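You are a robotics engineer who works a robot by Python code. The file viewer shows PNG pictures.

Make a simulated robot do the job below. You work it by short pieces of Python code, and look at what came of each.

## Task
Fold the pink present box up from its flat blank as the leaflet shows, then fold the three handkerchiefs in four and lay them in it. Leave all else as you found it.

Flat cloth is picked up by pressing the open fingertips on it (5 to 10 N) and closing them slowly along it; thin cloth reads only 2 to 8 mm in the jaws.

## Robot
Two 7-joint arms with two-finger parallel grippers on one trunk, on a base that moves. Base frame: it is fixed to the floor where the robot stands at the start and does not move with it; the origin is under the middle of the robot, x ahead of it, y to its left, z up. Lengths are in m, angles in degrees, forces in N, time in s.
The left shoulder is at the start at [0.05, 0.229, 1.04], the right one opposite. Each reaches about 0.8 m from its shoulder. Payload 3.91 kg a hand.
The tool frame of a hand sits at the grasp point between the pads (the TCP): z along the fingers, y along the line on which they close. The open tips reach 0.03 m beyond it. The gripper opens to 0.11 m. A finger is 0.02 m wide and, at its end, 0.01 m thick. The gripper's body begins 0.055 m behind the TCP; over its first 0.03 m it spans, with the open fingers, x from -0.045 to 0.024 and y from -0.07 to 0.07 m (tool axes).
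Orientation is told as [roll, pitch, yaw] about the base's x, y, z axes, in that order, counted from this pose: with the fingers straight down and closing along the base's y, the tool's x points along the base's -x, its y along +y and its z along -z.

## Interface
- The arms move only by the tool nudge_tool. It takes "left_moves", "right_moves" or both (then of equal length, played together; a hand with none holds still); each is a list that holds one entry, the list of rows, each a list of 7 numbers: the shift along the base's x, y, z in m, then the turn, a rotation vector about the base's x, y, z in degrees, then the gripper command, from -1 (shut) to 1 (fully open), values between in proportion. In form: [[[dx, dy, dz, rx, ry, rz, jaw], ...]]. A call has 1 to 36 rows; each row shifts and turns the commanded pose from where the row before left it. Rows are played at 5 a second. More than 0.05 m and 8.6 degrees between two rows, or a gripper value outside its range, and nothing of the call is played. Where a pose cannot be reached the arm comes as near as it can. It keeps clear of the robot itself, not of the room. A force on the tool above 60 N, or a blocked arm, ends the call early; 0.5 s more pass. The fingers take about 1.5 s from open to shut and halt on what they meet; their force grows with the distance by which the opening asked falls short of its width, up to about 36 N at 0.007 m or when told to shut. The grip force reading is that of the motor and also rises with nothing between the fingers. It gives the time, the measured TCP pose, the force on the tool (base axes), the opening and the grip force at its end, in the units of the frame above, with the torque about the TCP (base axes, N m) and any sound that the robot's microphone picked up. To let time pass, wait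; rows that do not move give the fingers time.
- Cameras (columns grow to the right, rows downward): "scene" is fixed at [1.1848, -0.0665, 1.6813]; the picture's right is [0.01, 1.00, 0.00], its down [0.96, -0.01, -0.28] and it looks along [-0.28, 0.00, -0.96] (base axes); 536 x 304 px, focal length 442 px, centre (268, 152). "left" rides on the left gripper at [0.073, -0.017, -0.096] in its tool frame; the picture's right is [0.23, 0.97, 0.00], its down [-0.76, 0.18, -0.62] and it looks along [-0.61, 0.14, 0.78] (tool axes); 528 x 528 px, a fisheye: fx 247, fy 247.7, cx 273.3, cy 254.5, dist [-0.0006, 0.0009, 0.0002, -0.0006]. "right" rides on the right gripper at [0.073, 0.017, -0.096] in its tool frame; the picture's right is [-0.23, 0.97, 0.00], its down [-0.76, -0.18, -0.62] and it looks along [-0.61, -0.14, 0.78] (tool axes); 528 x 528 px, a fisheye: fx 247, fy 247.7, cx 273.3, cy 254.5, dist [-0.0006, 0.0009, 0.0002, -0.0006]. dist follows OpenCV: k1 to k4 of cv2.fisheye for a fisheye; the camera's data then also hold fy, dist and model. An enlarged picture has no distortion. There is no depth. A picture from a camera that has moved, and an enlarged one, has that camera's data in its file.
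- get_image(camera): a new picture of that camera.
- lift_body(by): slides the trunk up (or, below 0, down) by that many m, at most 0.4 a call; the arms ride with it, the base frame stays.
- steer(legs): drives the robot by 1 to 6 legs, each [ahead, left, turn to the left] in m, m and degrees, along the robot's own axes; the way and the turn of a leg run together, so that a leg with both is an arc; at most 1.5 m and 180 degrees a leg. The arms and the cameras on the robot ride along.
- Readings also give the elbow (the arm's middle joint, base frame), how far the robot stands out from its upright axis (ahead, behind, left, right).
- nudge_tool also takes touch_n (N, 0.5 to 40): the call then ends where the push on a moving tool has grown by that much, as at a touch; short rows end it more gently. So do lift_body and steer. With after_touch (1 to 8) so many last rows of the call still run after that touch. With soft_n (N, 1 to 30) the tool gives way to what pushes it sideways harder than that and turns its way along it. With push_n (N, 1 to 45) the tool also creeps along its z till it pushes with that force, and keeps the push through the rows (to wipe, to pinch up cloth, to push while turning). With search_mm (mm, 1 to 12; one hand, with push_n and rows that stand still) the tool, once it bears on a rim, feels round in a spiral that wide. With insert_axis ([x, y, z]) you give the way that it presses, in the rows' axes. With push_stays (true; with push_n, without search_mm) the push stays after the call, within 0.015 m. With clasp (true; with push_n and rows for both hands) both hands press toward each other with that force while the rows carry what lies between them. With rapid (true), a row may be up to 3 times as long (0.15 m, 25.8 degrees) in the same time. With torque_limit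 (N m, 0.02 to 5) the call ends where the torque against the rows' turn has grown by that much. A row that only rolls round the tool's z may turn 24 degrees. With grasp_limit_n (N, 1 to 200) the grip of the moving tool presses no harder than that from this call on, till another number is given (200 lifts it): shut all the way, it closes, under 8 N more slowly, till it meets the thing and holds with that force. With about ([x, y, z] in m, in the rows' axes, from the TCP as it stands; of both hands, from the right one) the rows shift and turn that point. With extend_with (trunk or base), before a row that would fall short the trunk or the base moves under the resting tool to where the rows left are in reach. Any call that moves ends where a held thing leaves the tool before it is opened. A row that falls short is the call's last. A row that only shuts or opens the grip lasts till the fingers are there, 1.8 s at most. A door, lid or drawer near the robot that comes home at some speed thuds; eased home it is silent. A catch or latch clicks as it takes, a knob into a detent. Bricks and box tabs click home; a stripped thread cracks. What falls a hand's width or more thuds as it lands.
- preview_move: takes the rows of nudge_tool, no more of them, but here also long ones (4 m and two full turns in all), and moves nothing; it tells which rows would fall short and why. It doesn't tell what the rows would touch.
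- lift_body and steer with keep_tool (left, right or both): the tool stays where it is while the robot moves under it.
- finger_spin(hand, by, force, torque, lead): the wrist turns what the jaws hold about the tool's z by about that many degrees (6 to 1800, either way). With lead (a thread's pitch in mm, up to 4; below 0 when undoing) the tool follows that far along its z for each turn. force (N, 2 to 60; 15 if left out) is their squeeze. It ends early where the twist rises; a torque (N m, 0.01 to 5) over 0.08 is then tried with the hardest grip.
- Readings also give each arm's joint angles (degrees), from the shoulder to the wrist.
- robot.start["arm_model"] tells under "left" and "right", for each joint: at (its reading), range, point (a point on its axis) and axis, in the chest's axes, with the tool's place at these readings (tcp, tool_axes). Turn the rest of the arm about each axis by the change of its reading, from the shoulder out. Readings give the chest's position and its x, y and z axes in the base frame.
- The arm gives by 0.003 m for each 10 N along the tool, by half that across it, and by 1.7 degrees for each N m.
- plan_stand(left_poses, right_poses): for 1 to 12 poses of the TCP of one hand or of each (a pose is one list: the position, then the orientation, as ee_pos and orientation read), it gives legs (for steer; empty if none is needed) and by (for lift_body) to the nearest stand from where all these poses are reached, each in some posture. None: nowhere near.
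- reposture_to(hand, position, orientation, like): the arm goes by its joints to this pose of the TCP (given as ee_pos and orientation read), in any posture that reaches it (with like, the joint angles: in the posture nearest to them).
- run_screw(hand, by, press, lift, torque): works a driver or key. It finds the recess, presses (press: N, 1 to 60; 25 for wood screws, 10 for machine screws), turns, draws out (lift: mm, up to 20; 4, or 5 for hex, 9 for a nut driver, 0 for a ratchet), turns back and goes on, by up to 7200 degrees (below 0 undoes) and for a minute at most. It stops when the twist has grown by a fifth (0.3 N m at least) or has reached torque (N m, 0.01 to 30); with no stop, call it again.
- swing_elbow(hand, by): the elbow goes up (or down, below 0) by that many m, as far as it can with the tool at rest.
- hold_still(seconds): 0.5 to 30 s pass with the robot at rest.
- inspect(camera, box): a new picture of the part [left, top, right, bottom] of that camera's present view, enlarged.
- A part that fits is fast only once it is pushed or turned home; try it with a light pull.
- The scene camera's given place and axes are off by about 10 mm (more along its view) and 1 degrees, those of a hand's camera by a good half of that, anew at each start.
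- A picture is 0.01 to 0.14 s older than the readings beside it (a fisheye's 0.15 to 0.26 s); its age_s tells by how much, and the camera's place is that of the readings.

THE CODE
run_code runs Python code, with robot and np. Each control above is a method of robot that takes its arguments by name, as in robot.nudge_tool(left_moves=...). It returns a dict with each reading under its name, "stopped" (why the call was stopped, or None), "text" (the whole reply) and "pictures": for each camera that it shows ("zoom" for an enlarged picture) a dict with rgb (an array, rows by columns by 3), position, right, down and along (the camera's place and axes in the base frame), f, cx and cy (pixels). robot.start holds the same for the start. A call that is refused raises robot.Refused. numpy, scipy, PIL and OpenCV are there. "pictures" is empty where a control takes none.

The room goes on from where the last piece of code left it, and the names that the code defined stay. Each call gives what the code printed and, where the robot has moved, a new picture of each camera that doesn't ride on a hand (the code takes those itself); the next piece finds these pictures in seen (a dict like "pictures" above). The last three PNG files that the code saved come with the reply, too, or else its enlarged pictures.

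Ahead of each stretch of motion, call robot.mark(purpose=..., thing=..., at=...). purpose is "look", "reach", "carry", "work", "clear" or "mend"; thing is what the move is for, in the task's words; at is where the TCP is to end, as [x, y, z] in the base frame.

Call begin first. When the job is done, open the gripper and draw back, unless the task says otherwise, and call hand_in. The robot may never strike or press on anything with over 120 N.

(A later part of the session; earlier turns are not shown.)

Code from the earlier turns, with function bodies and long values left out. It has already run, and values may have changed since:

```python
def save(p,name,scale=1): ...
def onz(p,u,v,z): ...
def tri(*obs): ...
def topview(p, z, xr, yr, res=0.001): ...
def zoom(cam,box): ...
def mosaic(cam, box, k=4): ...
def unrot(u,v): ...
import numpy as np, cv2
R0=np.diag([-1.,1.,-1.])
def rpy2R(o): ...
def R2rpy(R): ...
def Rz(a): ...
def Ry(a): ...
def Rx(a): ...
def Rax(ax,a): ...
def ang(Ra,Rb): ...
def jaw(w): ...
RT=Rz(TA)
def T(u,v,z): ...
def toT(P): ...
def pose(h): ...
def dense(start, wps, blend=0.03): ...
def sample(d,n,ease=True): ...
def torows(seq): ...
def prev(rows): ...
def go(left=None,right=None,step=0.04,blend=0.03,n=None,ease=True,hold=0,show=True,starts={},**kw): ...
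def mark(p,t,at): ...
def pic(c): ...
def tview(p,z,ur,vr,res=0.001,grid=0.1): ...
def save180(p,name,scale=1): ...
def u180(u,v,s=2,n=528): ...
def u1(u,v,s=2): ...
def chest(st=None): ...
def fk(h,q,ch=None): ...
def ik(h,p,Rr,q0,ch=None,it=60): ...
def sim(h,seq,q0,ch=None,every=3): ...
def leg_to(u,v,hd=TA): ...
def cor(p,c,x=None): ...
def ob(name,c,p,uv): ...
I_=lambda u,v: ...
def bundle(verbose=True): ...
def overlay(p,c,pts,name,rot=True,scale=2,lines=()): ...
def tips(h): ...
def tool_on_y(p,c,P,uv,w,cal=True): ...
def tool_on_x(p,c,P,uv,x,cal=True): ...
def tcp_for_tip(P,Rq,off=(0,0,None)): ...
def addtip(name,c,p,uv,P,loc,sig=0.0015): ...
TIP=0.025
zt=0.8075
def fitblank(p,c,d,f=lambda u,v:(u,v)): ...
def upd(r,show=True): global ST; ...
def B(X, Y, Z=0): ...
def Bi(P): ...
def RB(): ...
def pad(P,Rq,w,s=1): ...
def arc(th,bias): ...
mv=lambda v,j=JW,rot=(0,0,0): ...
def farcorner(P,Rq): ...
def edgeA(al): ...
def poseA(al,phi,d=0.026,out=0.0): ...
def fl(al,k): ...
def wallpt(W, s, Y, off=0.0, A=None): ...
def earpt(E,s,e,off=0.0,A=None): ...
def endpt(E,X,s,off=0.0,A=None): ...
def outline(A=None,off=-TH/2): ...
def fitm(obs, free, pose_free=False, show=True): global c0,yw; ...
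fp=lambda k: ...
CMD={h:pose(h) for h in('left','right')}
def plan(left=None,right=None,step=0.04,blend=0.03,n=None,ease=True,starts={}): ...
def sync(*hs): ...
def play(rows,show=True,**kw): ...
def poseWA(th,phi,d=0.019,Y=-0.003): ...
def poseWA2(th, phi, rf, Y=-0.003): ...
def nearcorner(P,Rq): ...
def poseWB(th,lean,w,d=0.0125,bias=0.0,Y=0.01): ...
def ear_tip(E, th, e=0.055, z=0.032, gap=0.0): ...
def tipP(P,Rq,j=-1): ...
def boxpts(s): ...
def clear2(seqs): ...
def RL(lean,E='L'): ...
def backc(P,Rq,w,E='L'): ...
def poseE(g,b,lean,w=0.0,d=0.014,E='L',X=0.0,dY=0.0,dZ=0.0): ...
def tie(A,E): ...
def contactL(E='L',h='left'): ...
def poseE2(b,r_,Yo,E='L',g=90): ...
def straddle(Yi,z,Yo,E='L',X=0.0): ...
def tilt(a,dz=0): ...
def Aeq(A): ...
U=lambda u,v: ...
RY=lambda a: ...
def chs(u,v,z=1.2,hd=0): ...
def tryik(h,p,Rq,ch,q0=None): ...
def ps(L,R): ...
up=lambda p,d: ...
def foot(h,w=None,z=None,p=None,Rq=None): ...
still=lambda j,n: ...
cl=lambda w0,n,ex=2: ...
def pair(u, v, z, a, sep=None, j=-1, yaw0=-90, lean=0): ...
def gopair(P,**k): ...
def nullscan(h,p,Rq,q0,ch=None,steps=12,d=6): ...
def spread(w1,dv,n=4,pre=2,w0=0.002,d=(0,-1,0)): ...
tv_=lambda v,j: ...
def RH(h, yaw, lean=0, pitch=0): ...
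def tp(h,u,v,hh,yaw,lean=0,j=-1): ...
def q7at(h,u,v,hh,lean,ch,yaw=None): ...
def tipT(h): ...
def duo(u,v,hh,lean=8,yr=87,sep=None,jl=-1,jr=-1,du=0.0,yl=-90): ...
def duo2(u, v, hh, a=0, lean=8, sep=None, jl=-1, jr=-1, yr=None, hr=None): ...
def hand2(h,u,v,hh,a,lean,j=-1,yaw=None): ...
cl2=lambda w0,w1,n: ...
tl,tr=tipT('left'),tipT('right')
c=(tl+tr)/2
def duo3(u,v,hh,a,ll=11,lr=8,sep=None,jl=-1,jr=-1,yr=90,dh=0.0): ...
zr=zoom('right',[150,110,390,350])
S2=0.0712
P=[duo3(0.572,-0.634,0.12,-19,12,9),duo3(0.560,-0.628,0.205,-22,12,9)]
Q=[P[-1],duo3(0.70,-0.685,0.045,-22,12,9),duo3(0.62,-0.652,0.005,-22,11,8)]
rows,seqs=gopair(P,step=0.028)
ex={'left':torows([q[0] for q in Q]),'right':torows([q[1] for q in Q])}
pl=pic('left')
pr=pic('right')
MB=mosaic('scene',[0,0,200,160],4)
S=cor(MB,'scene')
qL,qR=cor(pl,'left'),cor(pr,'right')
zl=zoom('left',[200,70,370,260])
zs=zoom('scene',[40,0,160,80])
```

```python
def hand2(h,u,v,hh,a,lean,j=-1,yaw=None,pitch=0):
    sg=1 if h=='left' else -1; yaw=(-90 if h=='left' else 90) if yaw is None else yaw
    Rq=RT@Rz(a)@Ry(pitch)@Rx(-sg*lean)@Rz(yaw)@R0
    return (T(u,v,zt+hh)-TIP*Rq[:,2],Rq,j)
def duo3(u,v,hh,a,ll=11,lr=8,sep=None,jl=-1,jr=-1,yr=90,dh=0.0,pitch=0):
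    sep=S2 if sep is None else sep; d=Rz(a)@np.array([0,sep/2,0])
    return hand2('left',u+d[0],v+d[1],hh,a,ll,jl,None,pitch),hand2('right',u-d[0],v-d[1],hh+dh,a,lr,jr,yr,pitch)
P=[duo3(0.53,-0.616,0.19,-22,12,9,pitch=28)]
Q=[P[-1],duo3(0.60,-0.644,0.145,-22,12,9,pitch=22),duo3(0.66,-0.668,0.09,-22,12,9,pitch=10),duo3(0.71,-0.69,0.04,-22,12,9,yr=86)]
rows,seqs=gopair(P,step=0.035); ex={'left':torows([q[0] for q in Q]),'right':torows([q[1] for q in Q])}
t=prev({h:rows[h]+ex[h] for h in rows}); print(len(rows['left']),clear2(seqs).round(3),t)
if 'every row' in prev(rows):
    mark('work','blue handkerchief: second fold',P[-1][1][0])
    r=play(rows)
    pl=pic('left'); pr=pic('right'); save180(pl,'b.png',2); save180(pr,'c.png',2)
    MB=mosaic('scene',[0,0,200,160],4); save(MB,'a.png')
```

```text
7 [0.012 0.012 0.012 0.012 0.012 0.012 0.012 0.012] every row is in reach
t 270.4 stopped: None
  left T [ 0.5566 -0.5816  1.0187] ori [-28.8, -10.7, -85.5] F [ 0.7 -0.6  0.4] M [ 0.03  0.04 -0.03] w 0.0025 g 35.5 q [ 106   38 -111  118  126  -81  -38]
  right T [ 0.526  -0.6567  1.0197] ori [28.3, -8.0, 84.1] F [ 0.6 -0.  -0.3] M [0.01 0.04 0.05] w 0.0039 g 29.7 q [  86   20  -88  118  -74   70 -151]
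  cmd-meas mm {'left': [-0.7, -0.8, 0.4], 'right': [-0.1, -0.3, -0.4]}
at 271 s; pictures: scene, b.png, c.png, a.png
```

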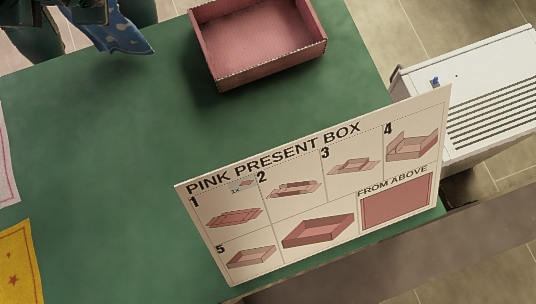

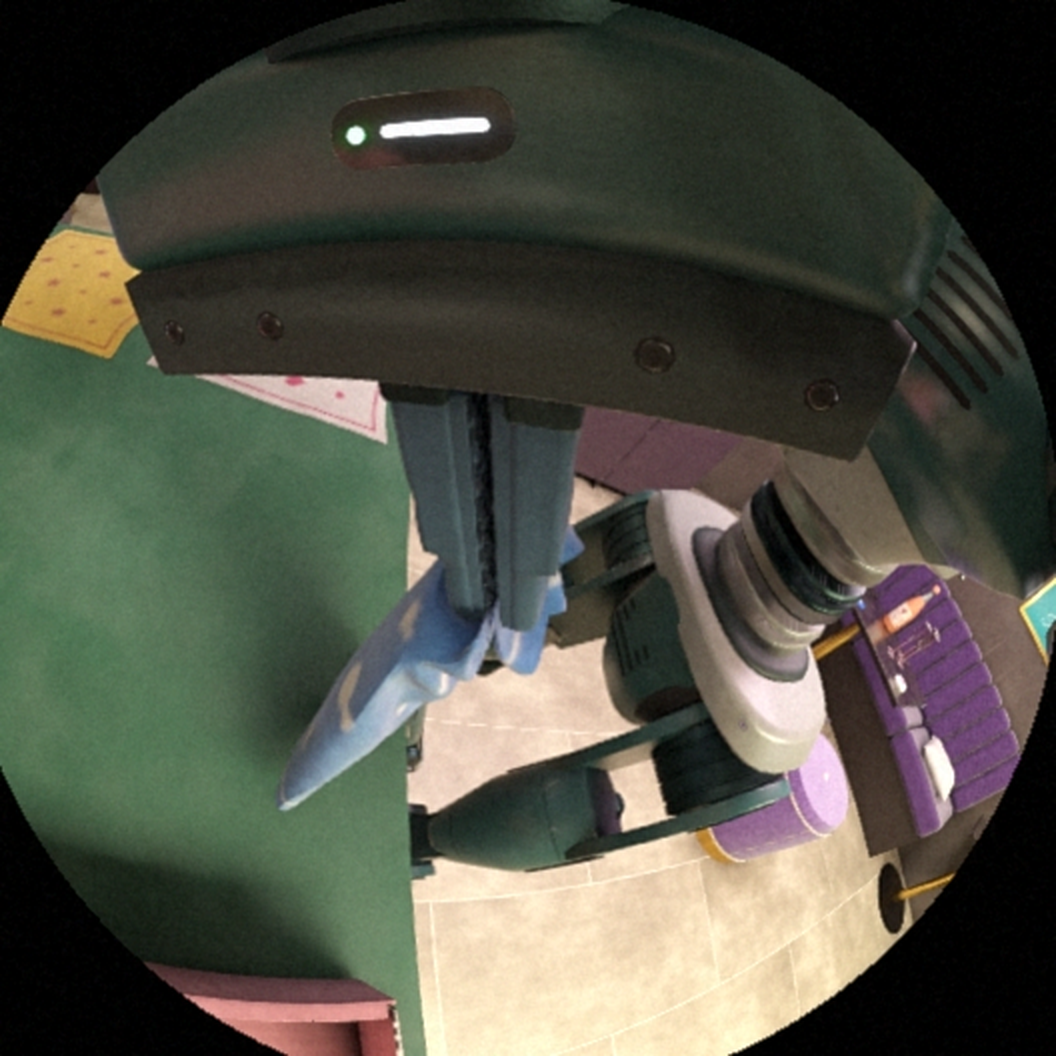

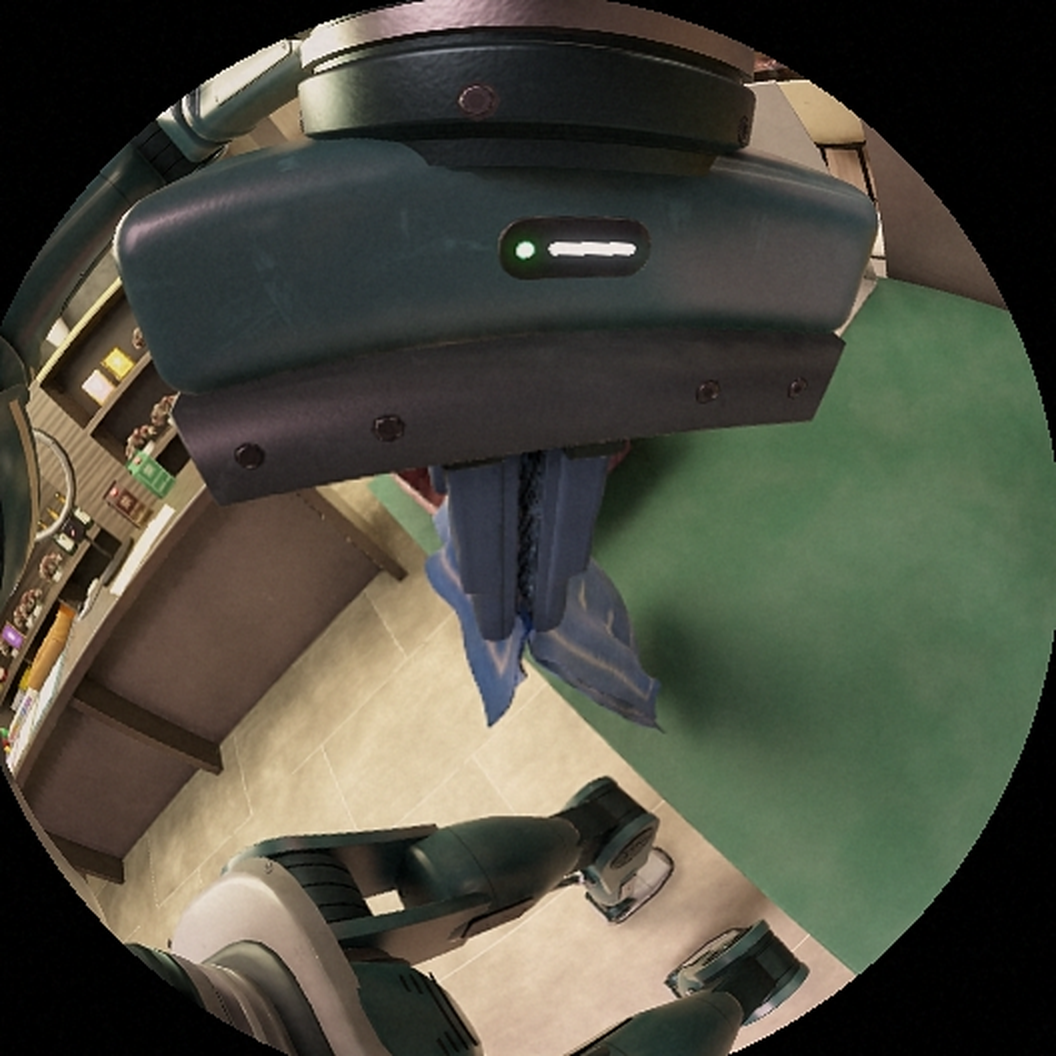

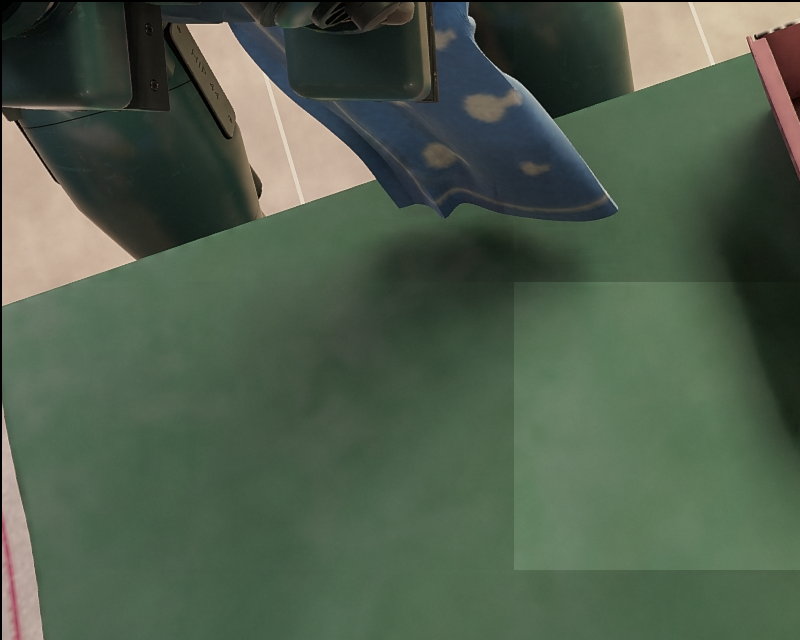

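```python
S=cor(MB,'scene'); qL,qR=cor(pl,'left'),cor(pr,'right')
for nm,obs in(('crease corner',((S,617,210),(qL,*u180(282,808)))),('free corner',((S,400,208),(qR,*u180(662,731)))),('top corner',((S,445,217),(qR,*u180(660,683))))):
    X,e=tri(*obs); print(nm,(toT(X)-[0,0,zt]).round(3),e.round(4))
print(tipT('left'),tipT('right'))
for uu in(0.49,0.47,0.45):
    Q=[(( *CMD['left'],-1),(*CMD['right'],-1)),duo3(uu,-0.61,0.19,-15,12,9,pitch=35),duo3(uu,-0.61,0.13,-15,12,9,pitch=35)]
    print(uu,prev({'left':torows([q[0] for q in Q]),'right':torows([q[1] for q in Q])}))
```

```text
crease corner [ 0.583 -0.54   0.033] [0.0021 0.0021]
free corner [ 0.527 -0.647  0.01 ] [0.0008 0.0008]
top corner [ 0.547 -0.625  0.018] [0.0008 0.0008]
[ 0.5439 -0.5823  0.1897] [ 0.5168 -0.6487  0.1904]
0.49 every row is in reach
0.47 every row is in reach
0.45 every row is in reach
at 271 s; pictures: scene
```

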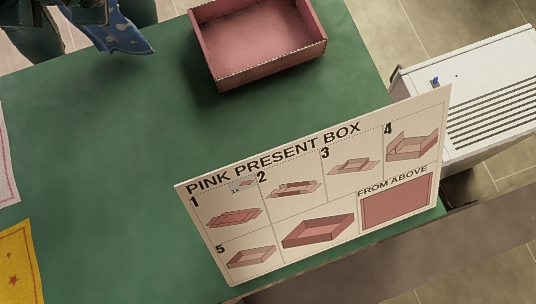

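```python
a=-22; ax=Rz(a)@np.array([1,0,0.]); lat=Rz(a)@np.array([0,1,0.]); o=np.array([0.53,-0.616,0])
def along(s,hh,pitch,l=0,**k): p=o+ax*s+lat*l; return duo3(p[0],p[1],hh,a,12,9,pitch=pitch,**k)
P=[along(0.025,0.172,28),along(0.065,0.146,28),along(0.12,0.10,22),along(0.178,0.048,8,yr=88)]
rows,seqs=gopair(P,step=0.022); t=prev(rows); print(len(rows['left']),clear2(seqs).round(3),t)
if 'every row' in t:
    mark('work','blue handkerchief: second fold',P[-1][1][0])
    r=play(rows)
    pl=pic('left'); pr=pic('right'); save180(pl,'b.png',2); save180(pr,'c.png',2)
    MB=mosaic('scene',[30,20,200,180],5); save(MB,'a.png')
```

```text
13 [0.012 0.012 0.012 0.012 0.012 0.012 0.012 0.012 0.012 0.012 0.012 0.011 0.011 0.011] every row is in reach
t 273.8 stopped: None
  left T [ 0.7131 -0.6459  0.8798] ori [-8.1, -11.9, -89.9] F [ 0.  -0.2  0.2] M [0.01 0.04 0.  ] w 0.0025 g 36.3 q [  90   21 -115   86  108  -63  -53]
  right T [ 0.6832 -0.7205  0.8797] ori [8.1, -8.6, 85.3] F [-0.2  0.2  0.6] M [ 0.01 -0.01  0.01] w 0.0039 g 29.3 q [  74   24  -95   97  -99   71 -172]
  cmd-meas mm {'left': [0.4, -0.2, -0.1], 'right': [0.2, -0.1, 0.3]}
at 274 s; pictures: scene, b.png, c.png, a.png
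```

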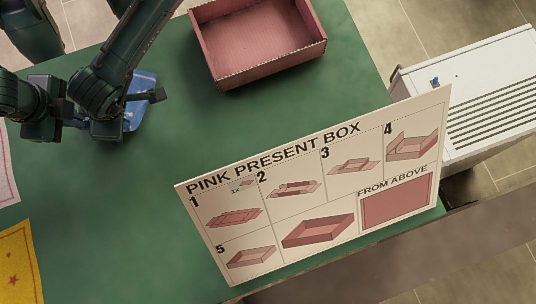

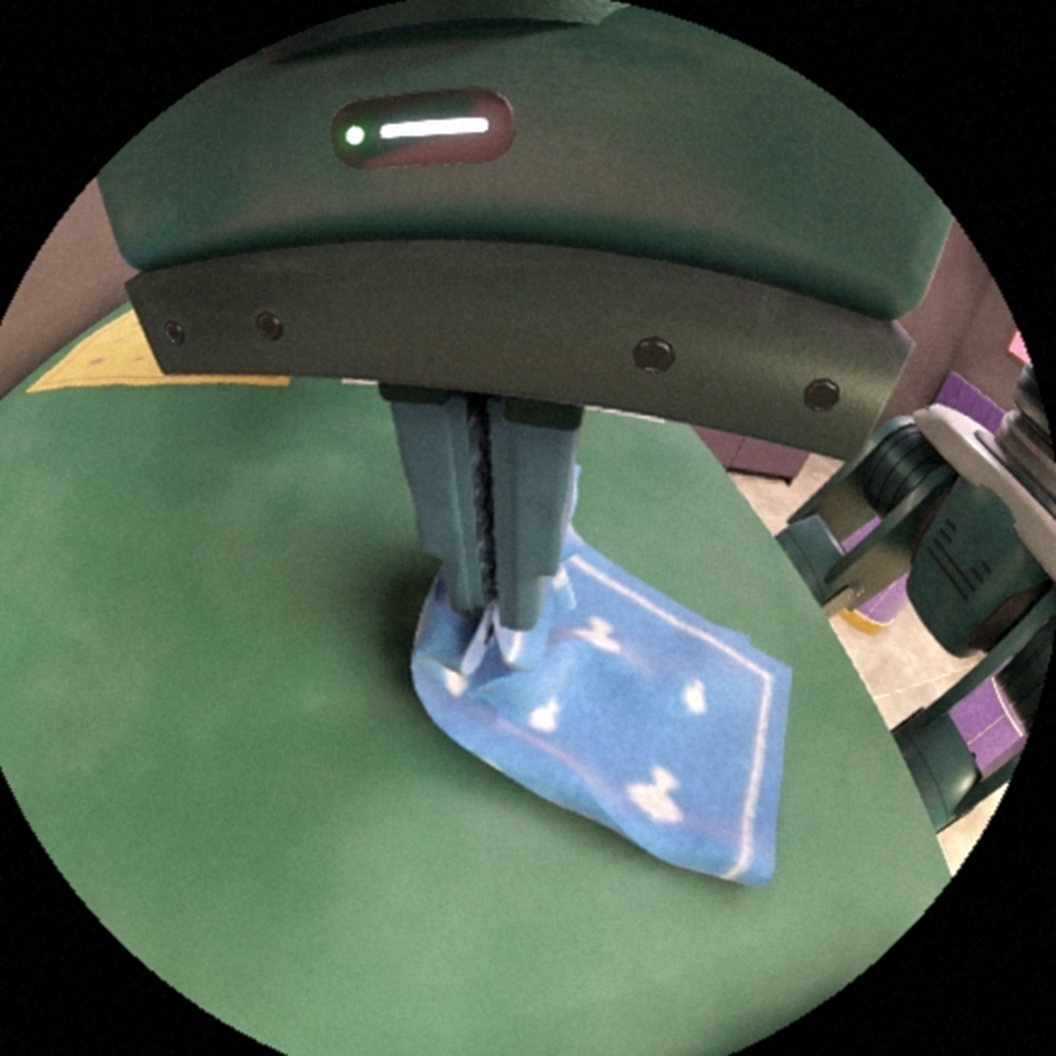

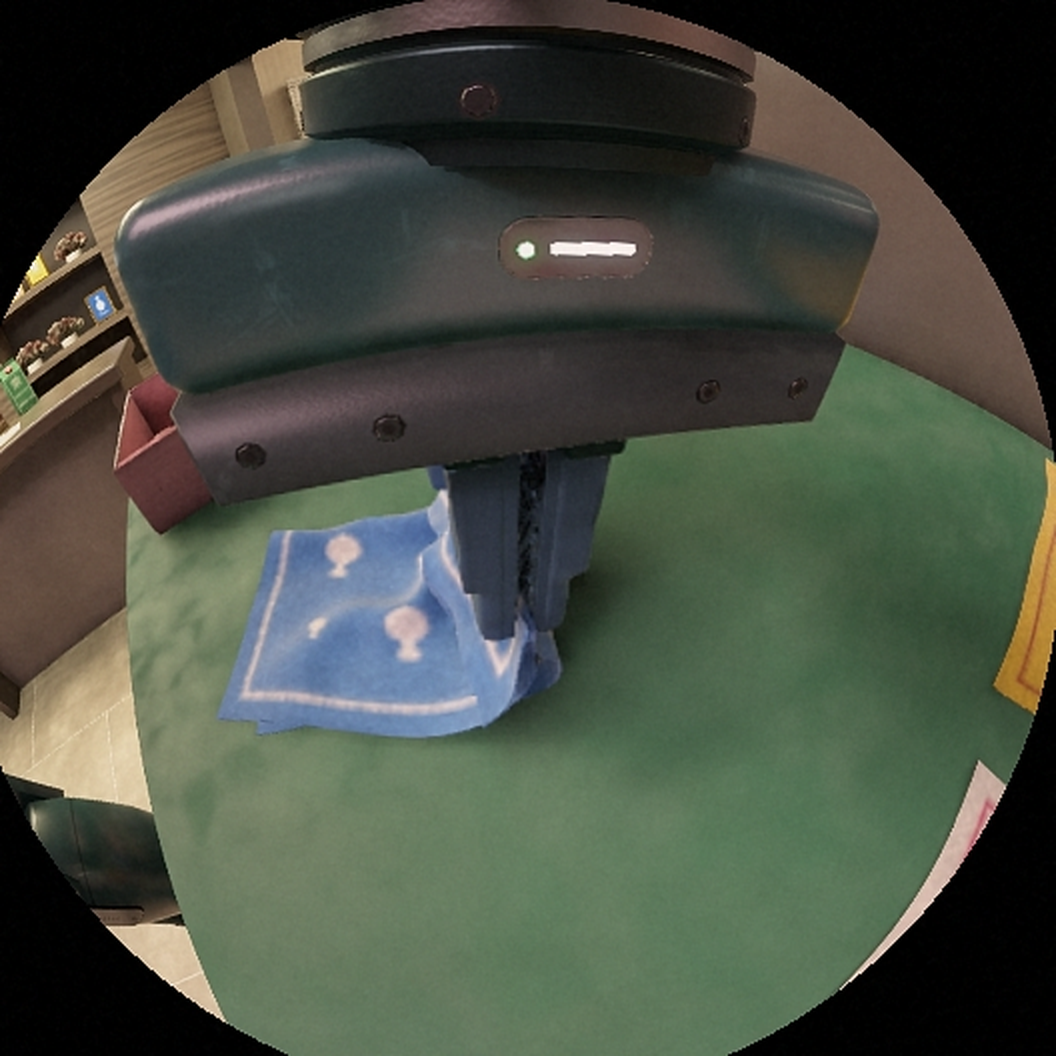

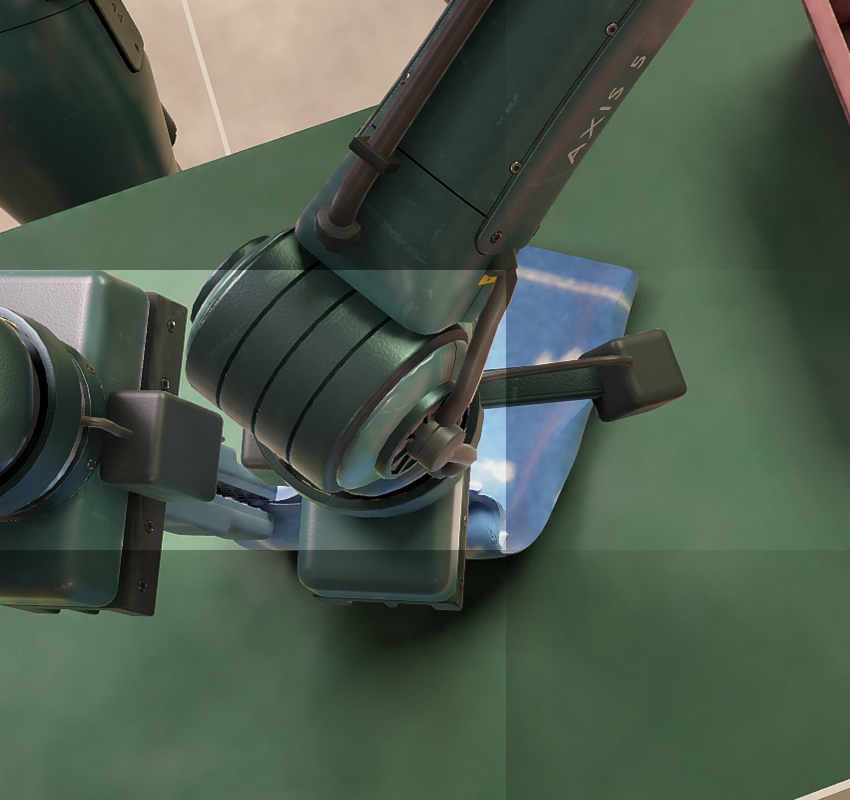

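```python
S=cor(MB,'scene'); qL,qR=cor(pl,'left'),cor(pr,'right')
pk=lambda q,a,z=0.003:toT(onz(q,*a,zt+z))[:2].round(4)
print('L cam',[pk(qL,u180(*a),z) for a,z in(((772,884),0.005),((791,669),0.003),((749,636),0.002),((585,540),0.003),((550,800),0.008),((450,738),0.015))])
print('R cam',[pk(qR,u180(*a),z) for a,z in(((219,718),0.003),((259,735),0.002),((272,532),0.005),((430,737),0.003))])
print('scene',[pk(S,a,z) for a,z in(((638,270),0.005),((520,246),0.003),((580,450),0.008),((520,552),0.015))])
print(tipT('left'),tipT('right'))
zl=zoom('left',[190,130,350,290]); zr=zoom('right',[190,130,350,290]); save180(zl,'b.png',1.6); save180(zr,'c.png',1.6)
```

```text
L cam [array([ 0.6228, -0.554 ]), array([ 0.5664, -0.6398]), array([ 0.5809, -0.6614]), array([ 0.6489, -0.723 ]), array([ 0.6937, -0.6002]), array([ 0.7227, -0.6204])]
R cam [array([ 0.5579, -0.6424]), array([ 0.574 , -0.6629]), array([ 0.6232, -0.5395]), array([ 0.6368, -0.7103])]
scene [array([ 0.6174, -0.5483]), array([ 0.5877, -0.5919]), array([ 0.6871, -0.5937]), array([ 0.7234, -0.6275])]
[ 0.708  -0.6495  0.0481] [ 0.6815 -0.7156  0.0477]
at 274 s; pictures: b.png, c.png
```

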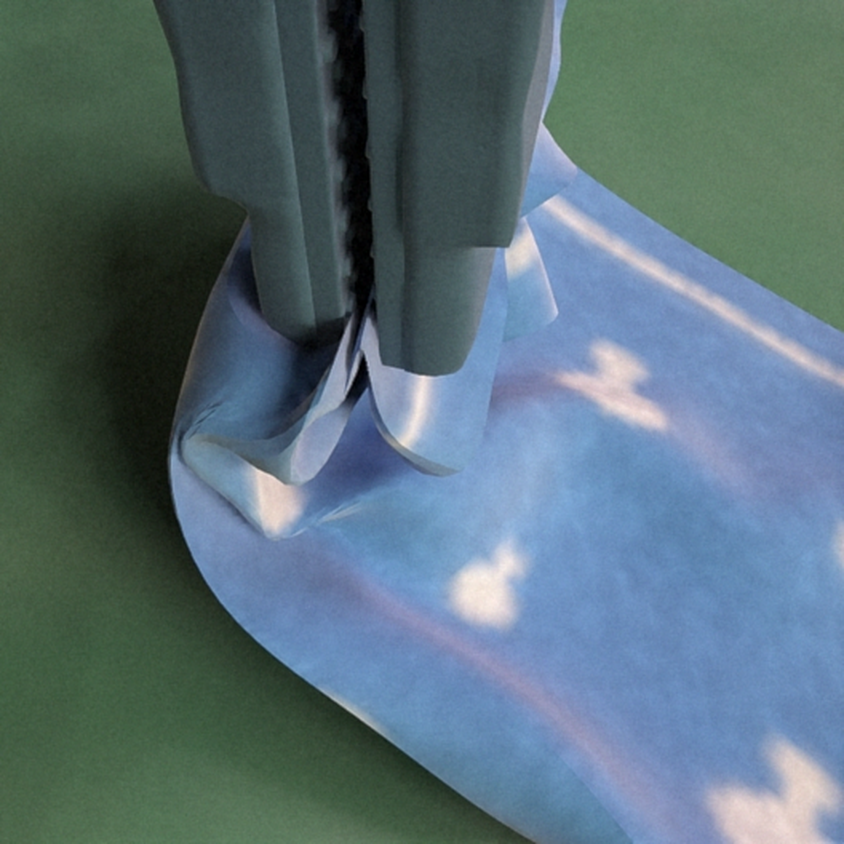

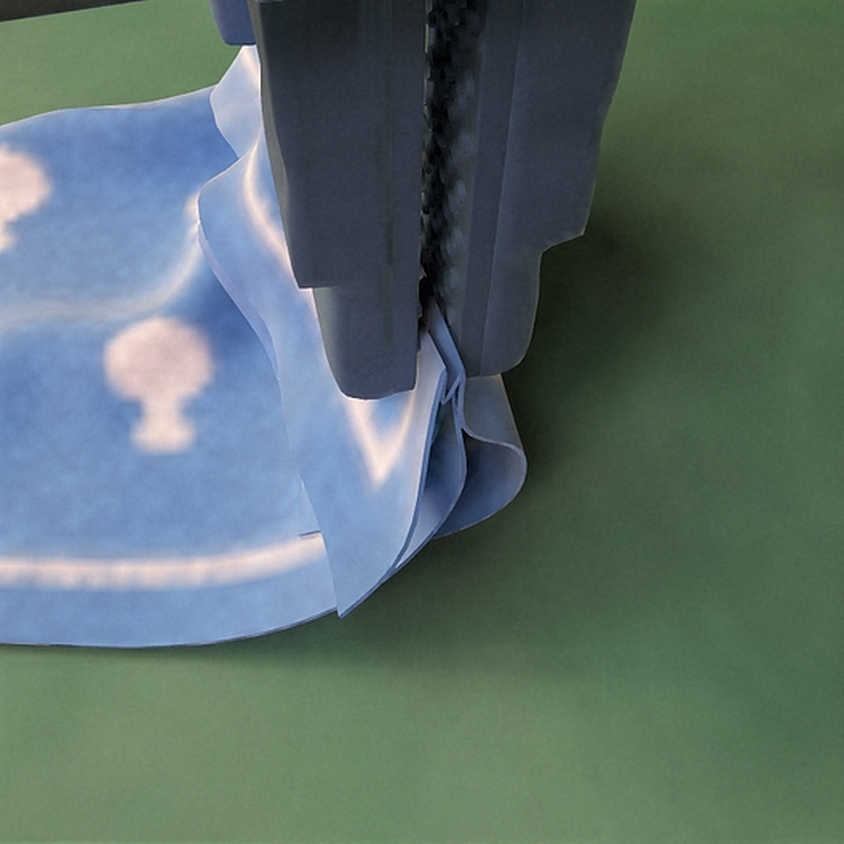

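```python
a=-35; ax=Rz(a)@np.array([1,0,0.]); lat=Rz(a)@np.array([0,1,0.]); o=np.array([0.6375,-0.623,0])
def along(s,hh,pitch,l=0,aa=None,ll=12,lr=9,**k): p=o+ax*s+lat*l; return duo3(p[0],p[1],hh,a if aa is None else aa,ll,lr,pitch=pitch,**k)
P=[along(0.052,0.05,12,l=-0.007,aa=-28),along(0.018,0.044,18,aa=-33),along(-0.008,0.036,20)]
rows,seqs=gopair(P,step=0.018); t=prev(rows); print(len(rows['left']),clear2(seqs).round(3),t)
if 'every row' in t:
    mark('work','blue handkerchief: second fold',P[-1][1][0])
    r=play(rows)
    zl=zoom('left',[120,80,380,340]); zr=zoom('right',[150,80,410,340]); save180(zl,'b.png',1.6); save180(zr,'c.png',1.6)
    MB=mosaic('scene',[30,20,200,180],5); save(MB,'a.png')
```

```text
9 [0.011 0.011 0.01  0.01  0.011 0.011 0.012 0.012 0.012 0.012] every row is in reach
t 276.1 stopped: None
  left T [ 0.6616 -0.5895  0.8655] ori [-20.5, -11.5, -100.2] F [ 0.6 -0.4  0.2] M [0.04 0.05 0.01] w 0.0025 g 36.3 q [  89   25 -118   90  111  -73  -65]
  right T [ 0.6146 -0.6552  0.8665] ori [20.0, -8.4, 72.3] F [0.6 0.1 0.5] M [-0.01  0.01  0.06] w 0.0039 g 29.4 q [  68   18  -94  100  -99   67 -153]
  cmd-meas mm {'left': [-0.4, -0.3, 1.0], 'right': [0.6, -0.4, 0.2]}
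at 276 s; pictures: scene, b.png, c.png, a.png
```

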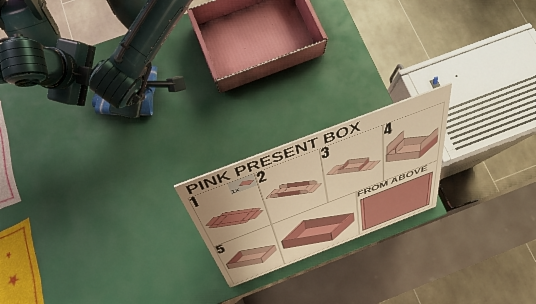

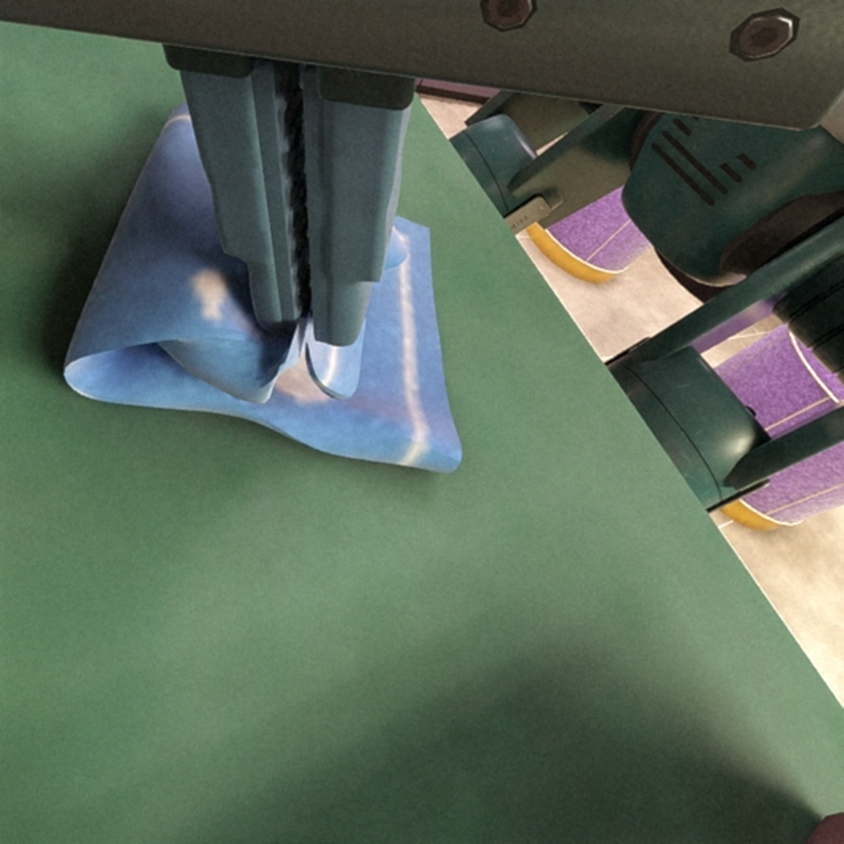

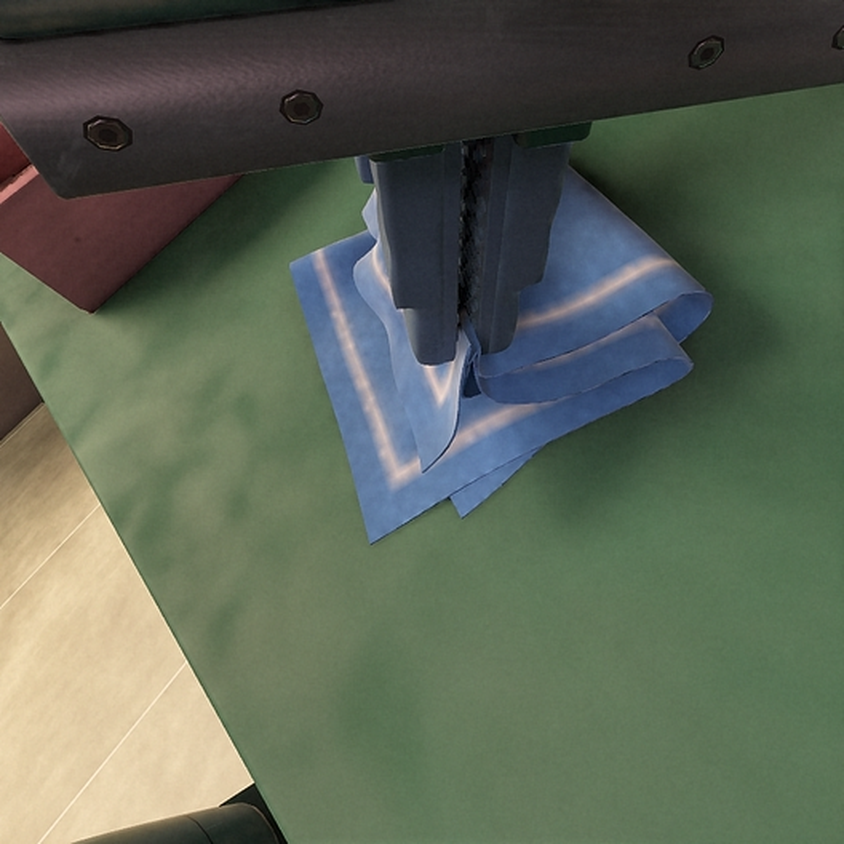

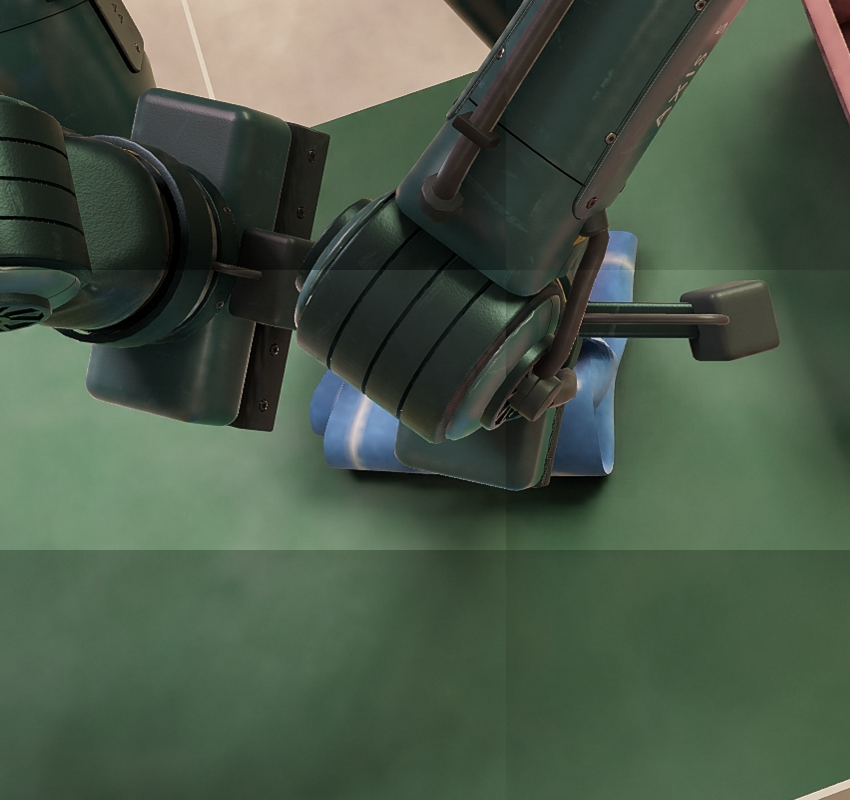

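```python
S=cor(MB,'scene'); qL,qR=cor(zl,'left'),cor(zr,'right')
print('L cam',[pk(qL,U(*a),z) for a,z in(((461,466),0.005),((430,228),0.003),((66,375),0.012),((250,422),0.003))])
print('R cam',[pk(qR,U(*a),z) for a,z in(((371,544),0.003),((462,517),0.002),((291,264),0.005),((692,366),0.01),((711,305),0.012))])
print('scene',[pk(S,a,z) for a,z in(((636,232),0.005),((612,474),0.012),((327,467),0.012))])
print(tipT('left'),tipT('right'))
```

```text
L cam [array([ 0.607, -0.551]), array([ 0.5651, -0.6442]), array([ 0.7068, -0.5893]), array([ 0.6636, -0.5749])]
R cam [array([ 0.5545, -0.6461]), array([ 0.5747, -0.6629]), array([ 0.6092, -0.5358]), array([ 0.6385, -0.6952]), array([ 0.6564, -0.6919])]
scene [array([ 0.6004, -0.544 ]), array([ 0.7036, -0.5838]), array([ 0.6588, -0.6916])]
[ 0.6516 -0.5891  0.0351] [ 0.61   -0.6473  0.0358]
at 276 s; pictures: none, as the robot has not moved
```

```python
a=-27; ax=Rz(a)@np.array([1,0,0.]); lat=Rz(a)@np.array([0,1,0.]); o=np.array([0.6325,-0.6165,0])
P=[along(-0.004,0.026,16,aa=-31),along(0.0,0.017,8,aa=-28),along(0.001,0.009,0,ll=11,lr=8,dh=0.002)]
rows,seqs=gopair(P,n=5,ease=False); t=prev(rows); print(len(rows['left']),clear2(seqs).round(3),t)
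mark('work','blue handkerchief: second fold',P[-1][1][0])
r=play(rows,show=False)
r=play({'left':still(-1,5),'right':still(-1,5)},push_n=4)
zl=zoom('left',[120,80,380,340]); zr=zoom('right',[150,80,410,340]); save180(zl,'b.png',1.6); save180(zr,'c.png',1.6)
```

```text
5 [0.012 0.012 0.012 0.012 0.011 0.009] every row is in reach
t 278.9 stopped: None
  left T [ 0.6515 -0.5812  0.8377] ori [-0.2, -11.0, -96.3] F [ 0.2 -0.6  0.9] M [0.01 0.04 0.01] w 0.0025 g 35.9 q [  89   36 -122  107   88  -51  -47]
  right T [ 0.6155 -0.6509  0.8454] ori [-0.2, -8.0, 83.4] F [-0.1  0.3  4.8] M [0.01 0.02 0.02] w 0.0039 g 29.4 q [  71   10 -102  102 -116   72 -146]
  cmd-meas mm {'left': [0.0, 0.0, 0.0], 'right': [0.0, 0.0, 0.0]}
at 279 s; pictures: scene, b.png, c.png
```

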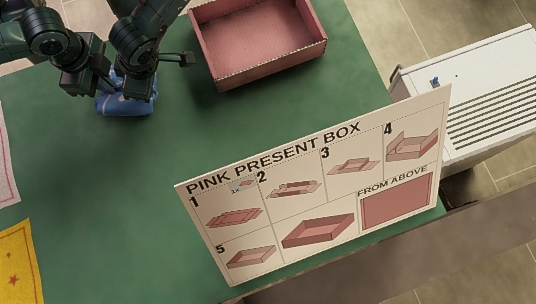

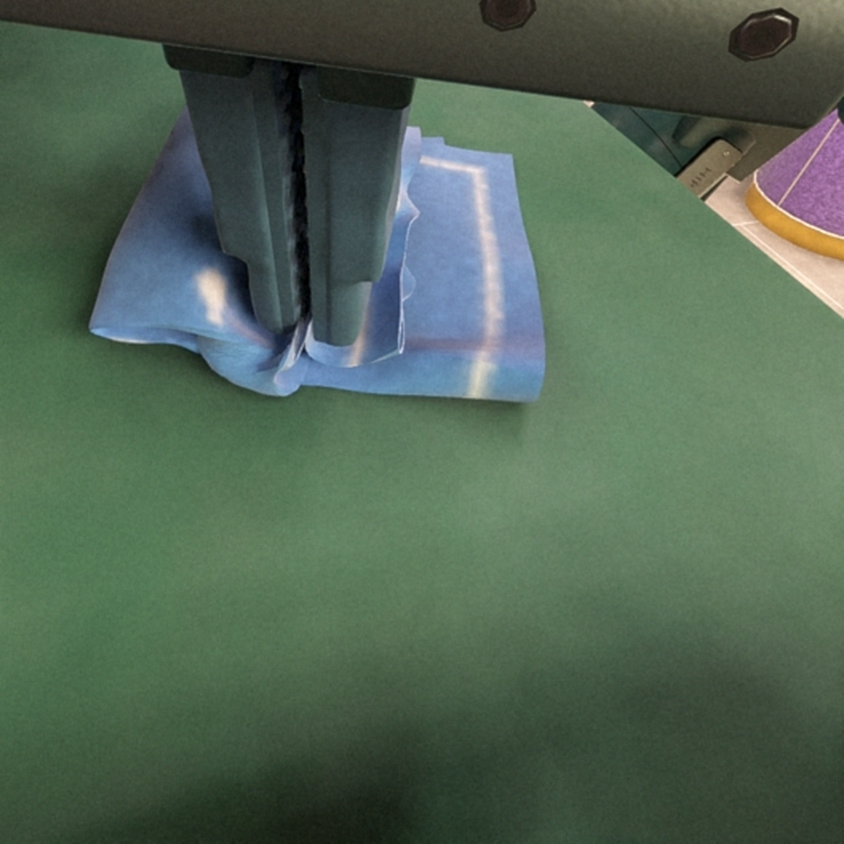

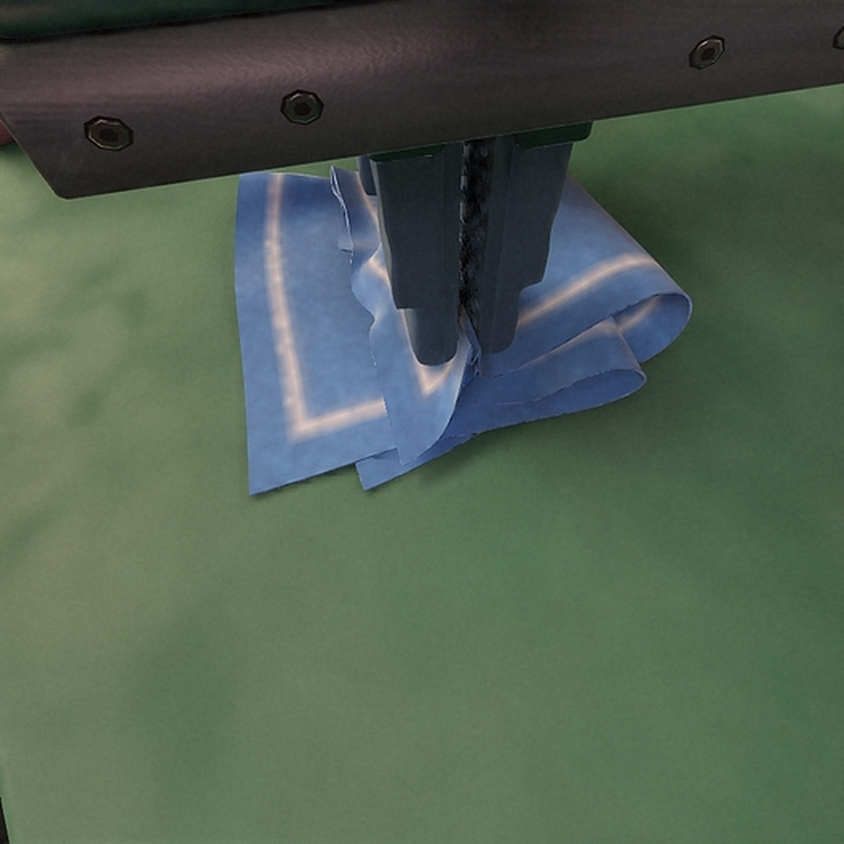

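```python
zr=zoom('right',[215,175,305,265]); save180(zr,'c.png',1.8); zl=zoom('left',[220,180,330,290]); save180(zl,'b.png',1.8)
```

```text
at 279 s; pictures: c.png, b.png
```

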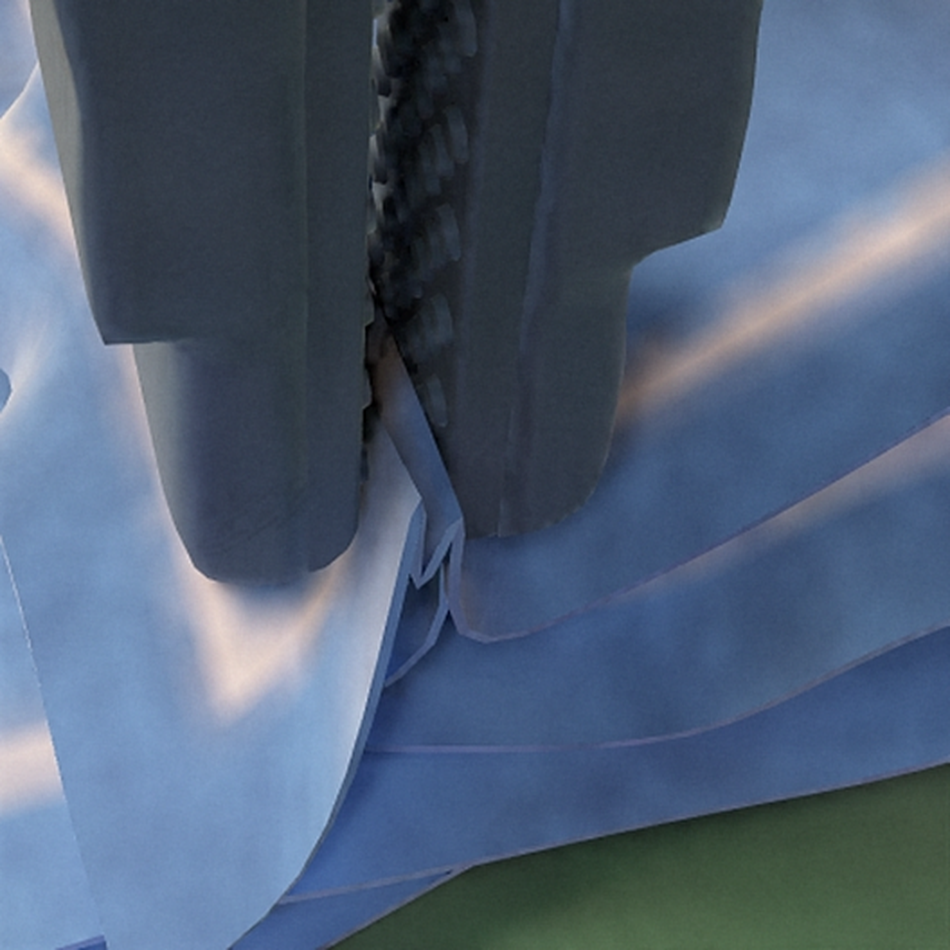

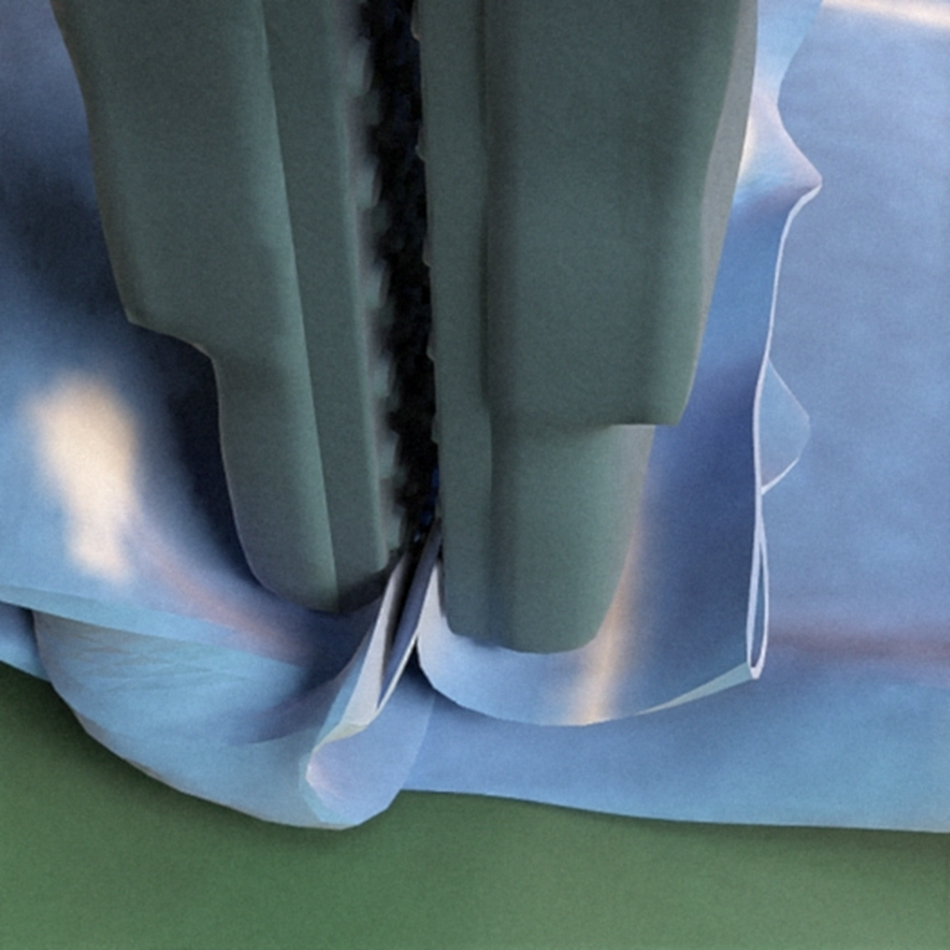

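```python
n=6
rl=[tv_((-ax*0.019)/n+[0,0,-0.0016*(i==0)],jaw(0.004+0.032*(i+1)/n)) for i in range(n)]
rr=[tv_((-ax*0.019+lat*0.002)/n+[0,0,-0.0007],jaw(0.005+0.032*(i+1)/n)) for i in range(n)]
mark('work','blue handkerchief: smooth the second fold',CMD['right'][0]+RT@(-ax*0.019))
r=play({'left':rl,'right':rr})
zl=zoom('left',[120,80,380,340]); zr=zoom('right',[150,80,410,340]); save180(zl,'b.png',1.6); save180(zr,'c.png',1.6)
```

```text
t 280.5 stopped: None
  left T [ 0.6355 -0.5723  0.837 ] ori [-0.1, -11.0, -96.3] F [ 0.2 -0.4  0.1] M [0.05 0.01 0.  ] w 0.0363 g 0.0 q [  89   38 -123  111   85  -51  -45]
  right T [ 0.5993 -0.6405  0.8399] ori [-0.4, -8.0, 83.5] F [-0.1 -0.1 -0.1] M [ 0.   -0.02  0.  ] w 0.0368 g 0.2 q [  70    8 -103  102 -118   73 -143]
  cmd-meas mm {'left': [-0.9, -0.3, -0.9], 'right': [0.2, 0.0, 1.3]}
at 280 s; pictures: scene, b.png, c.png
```

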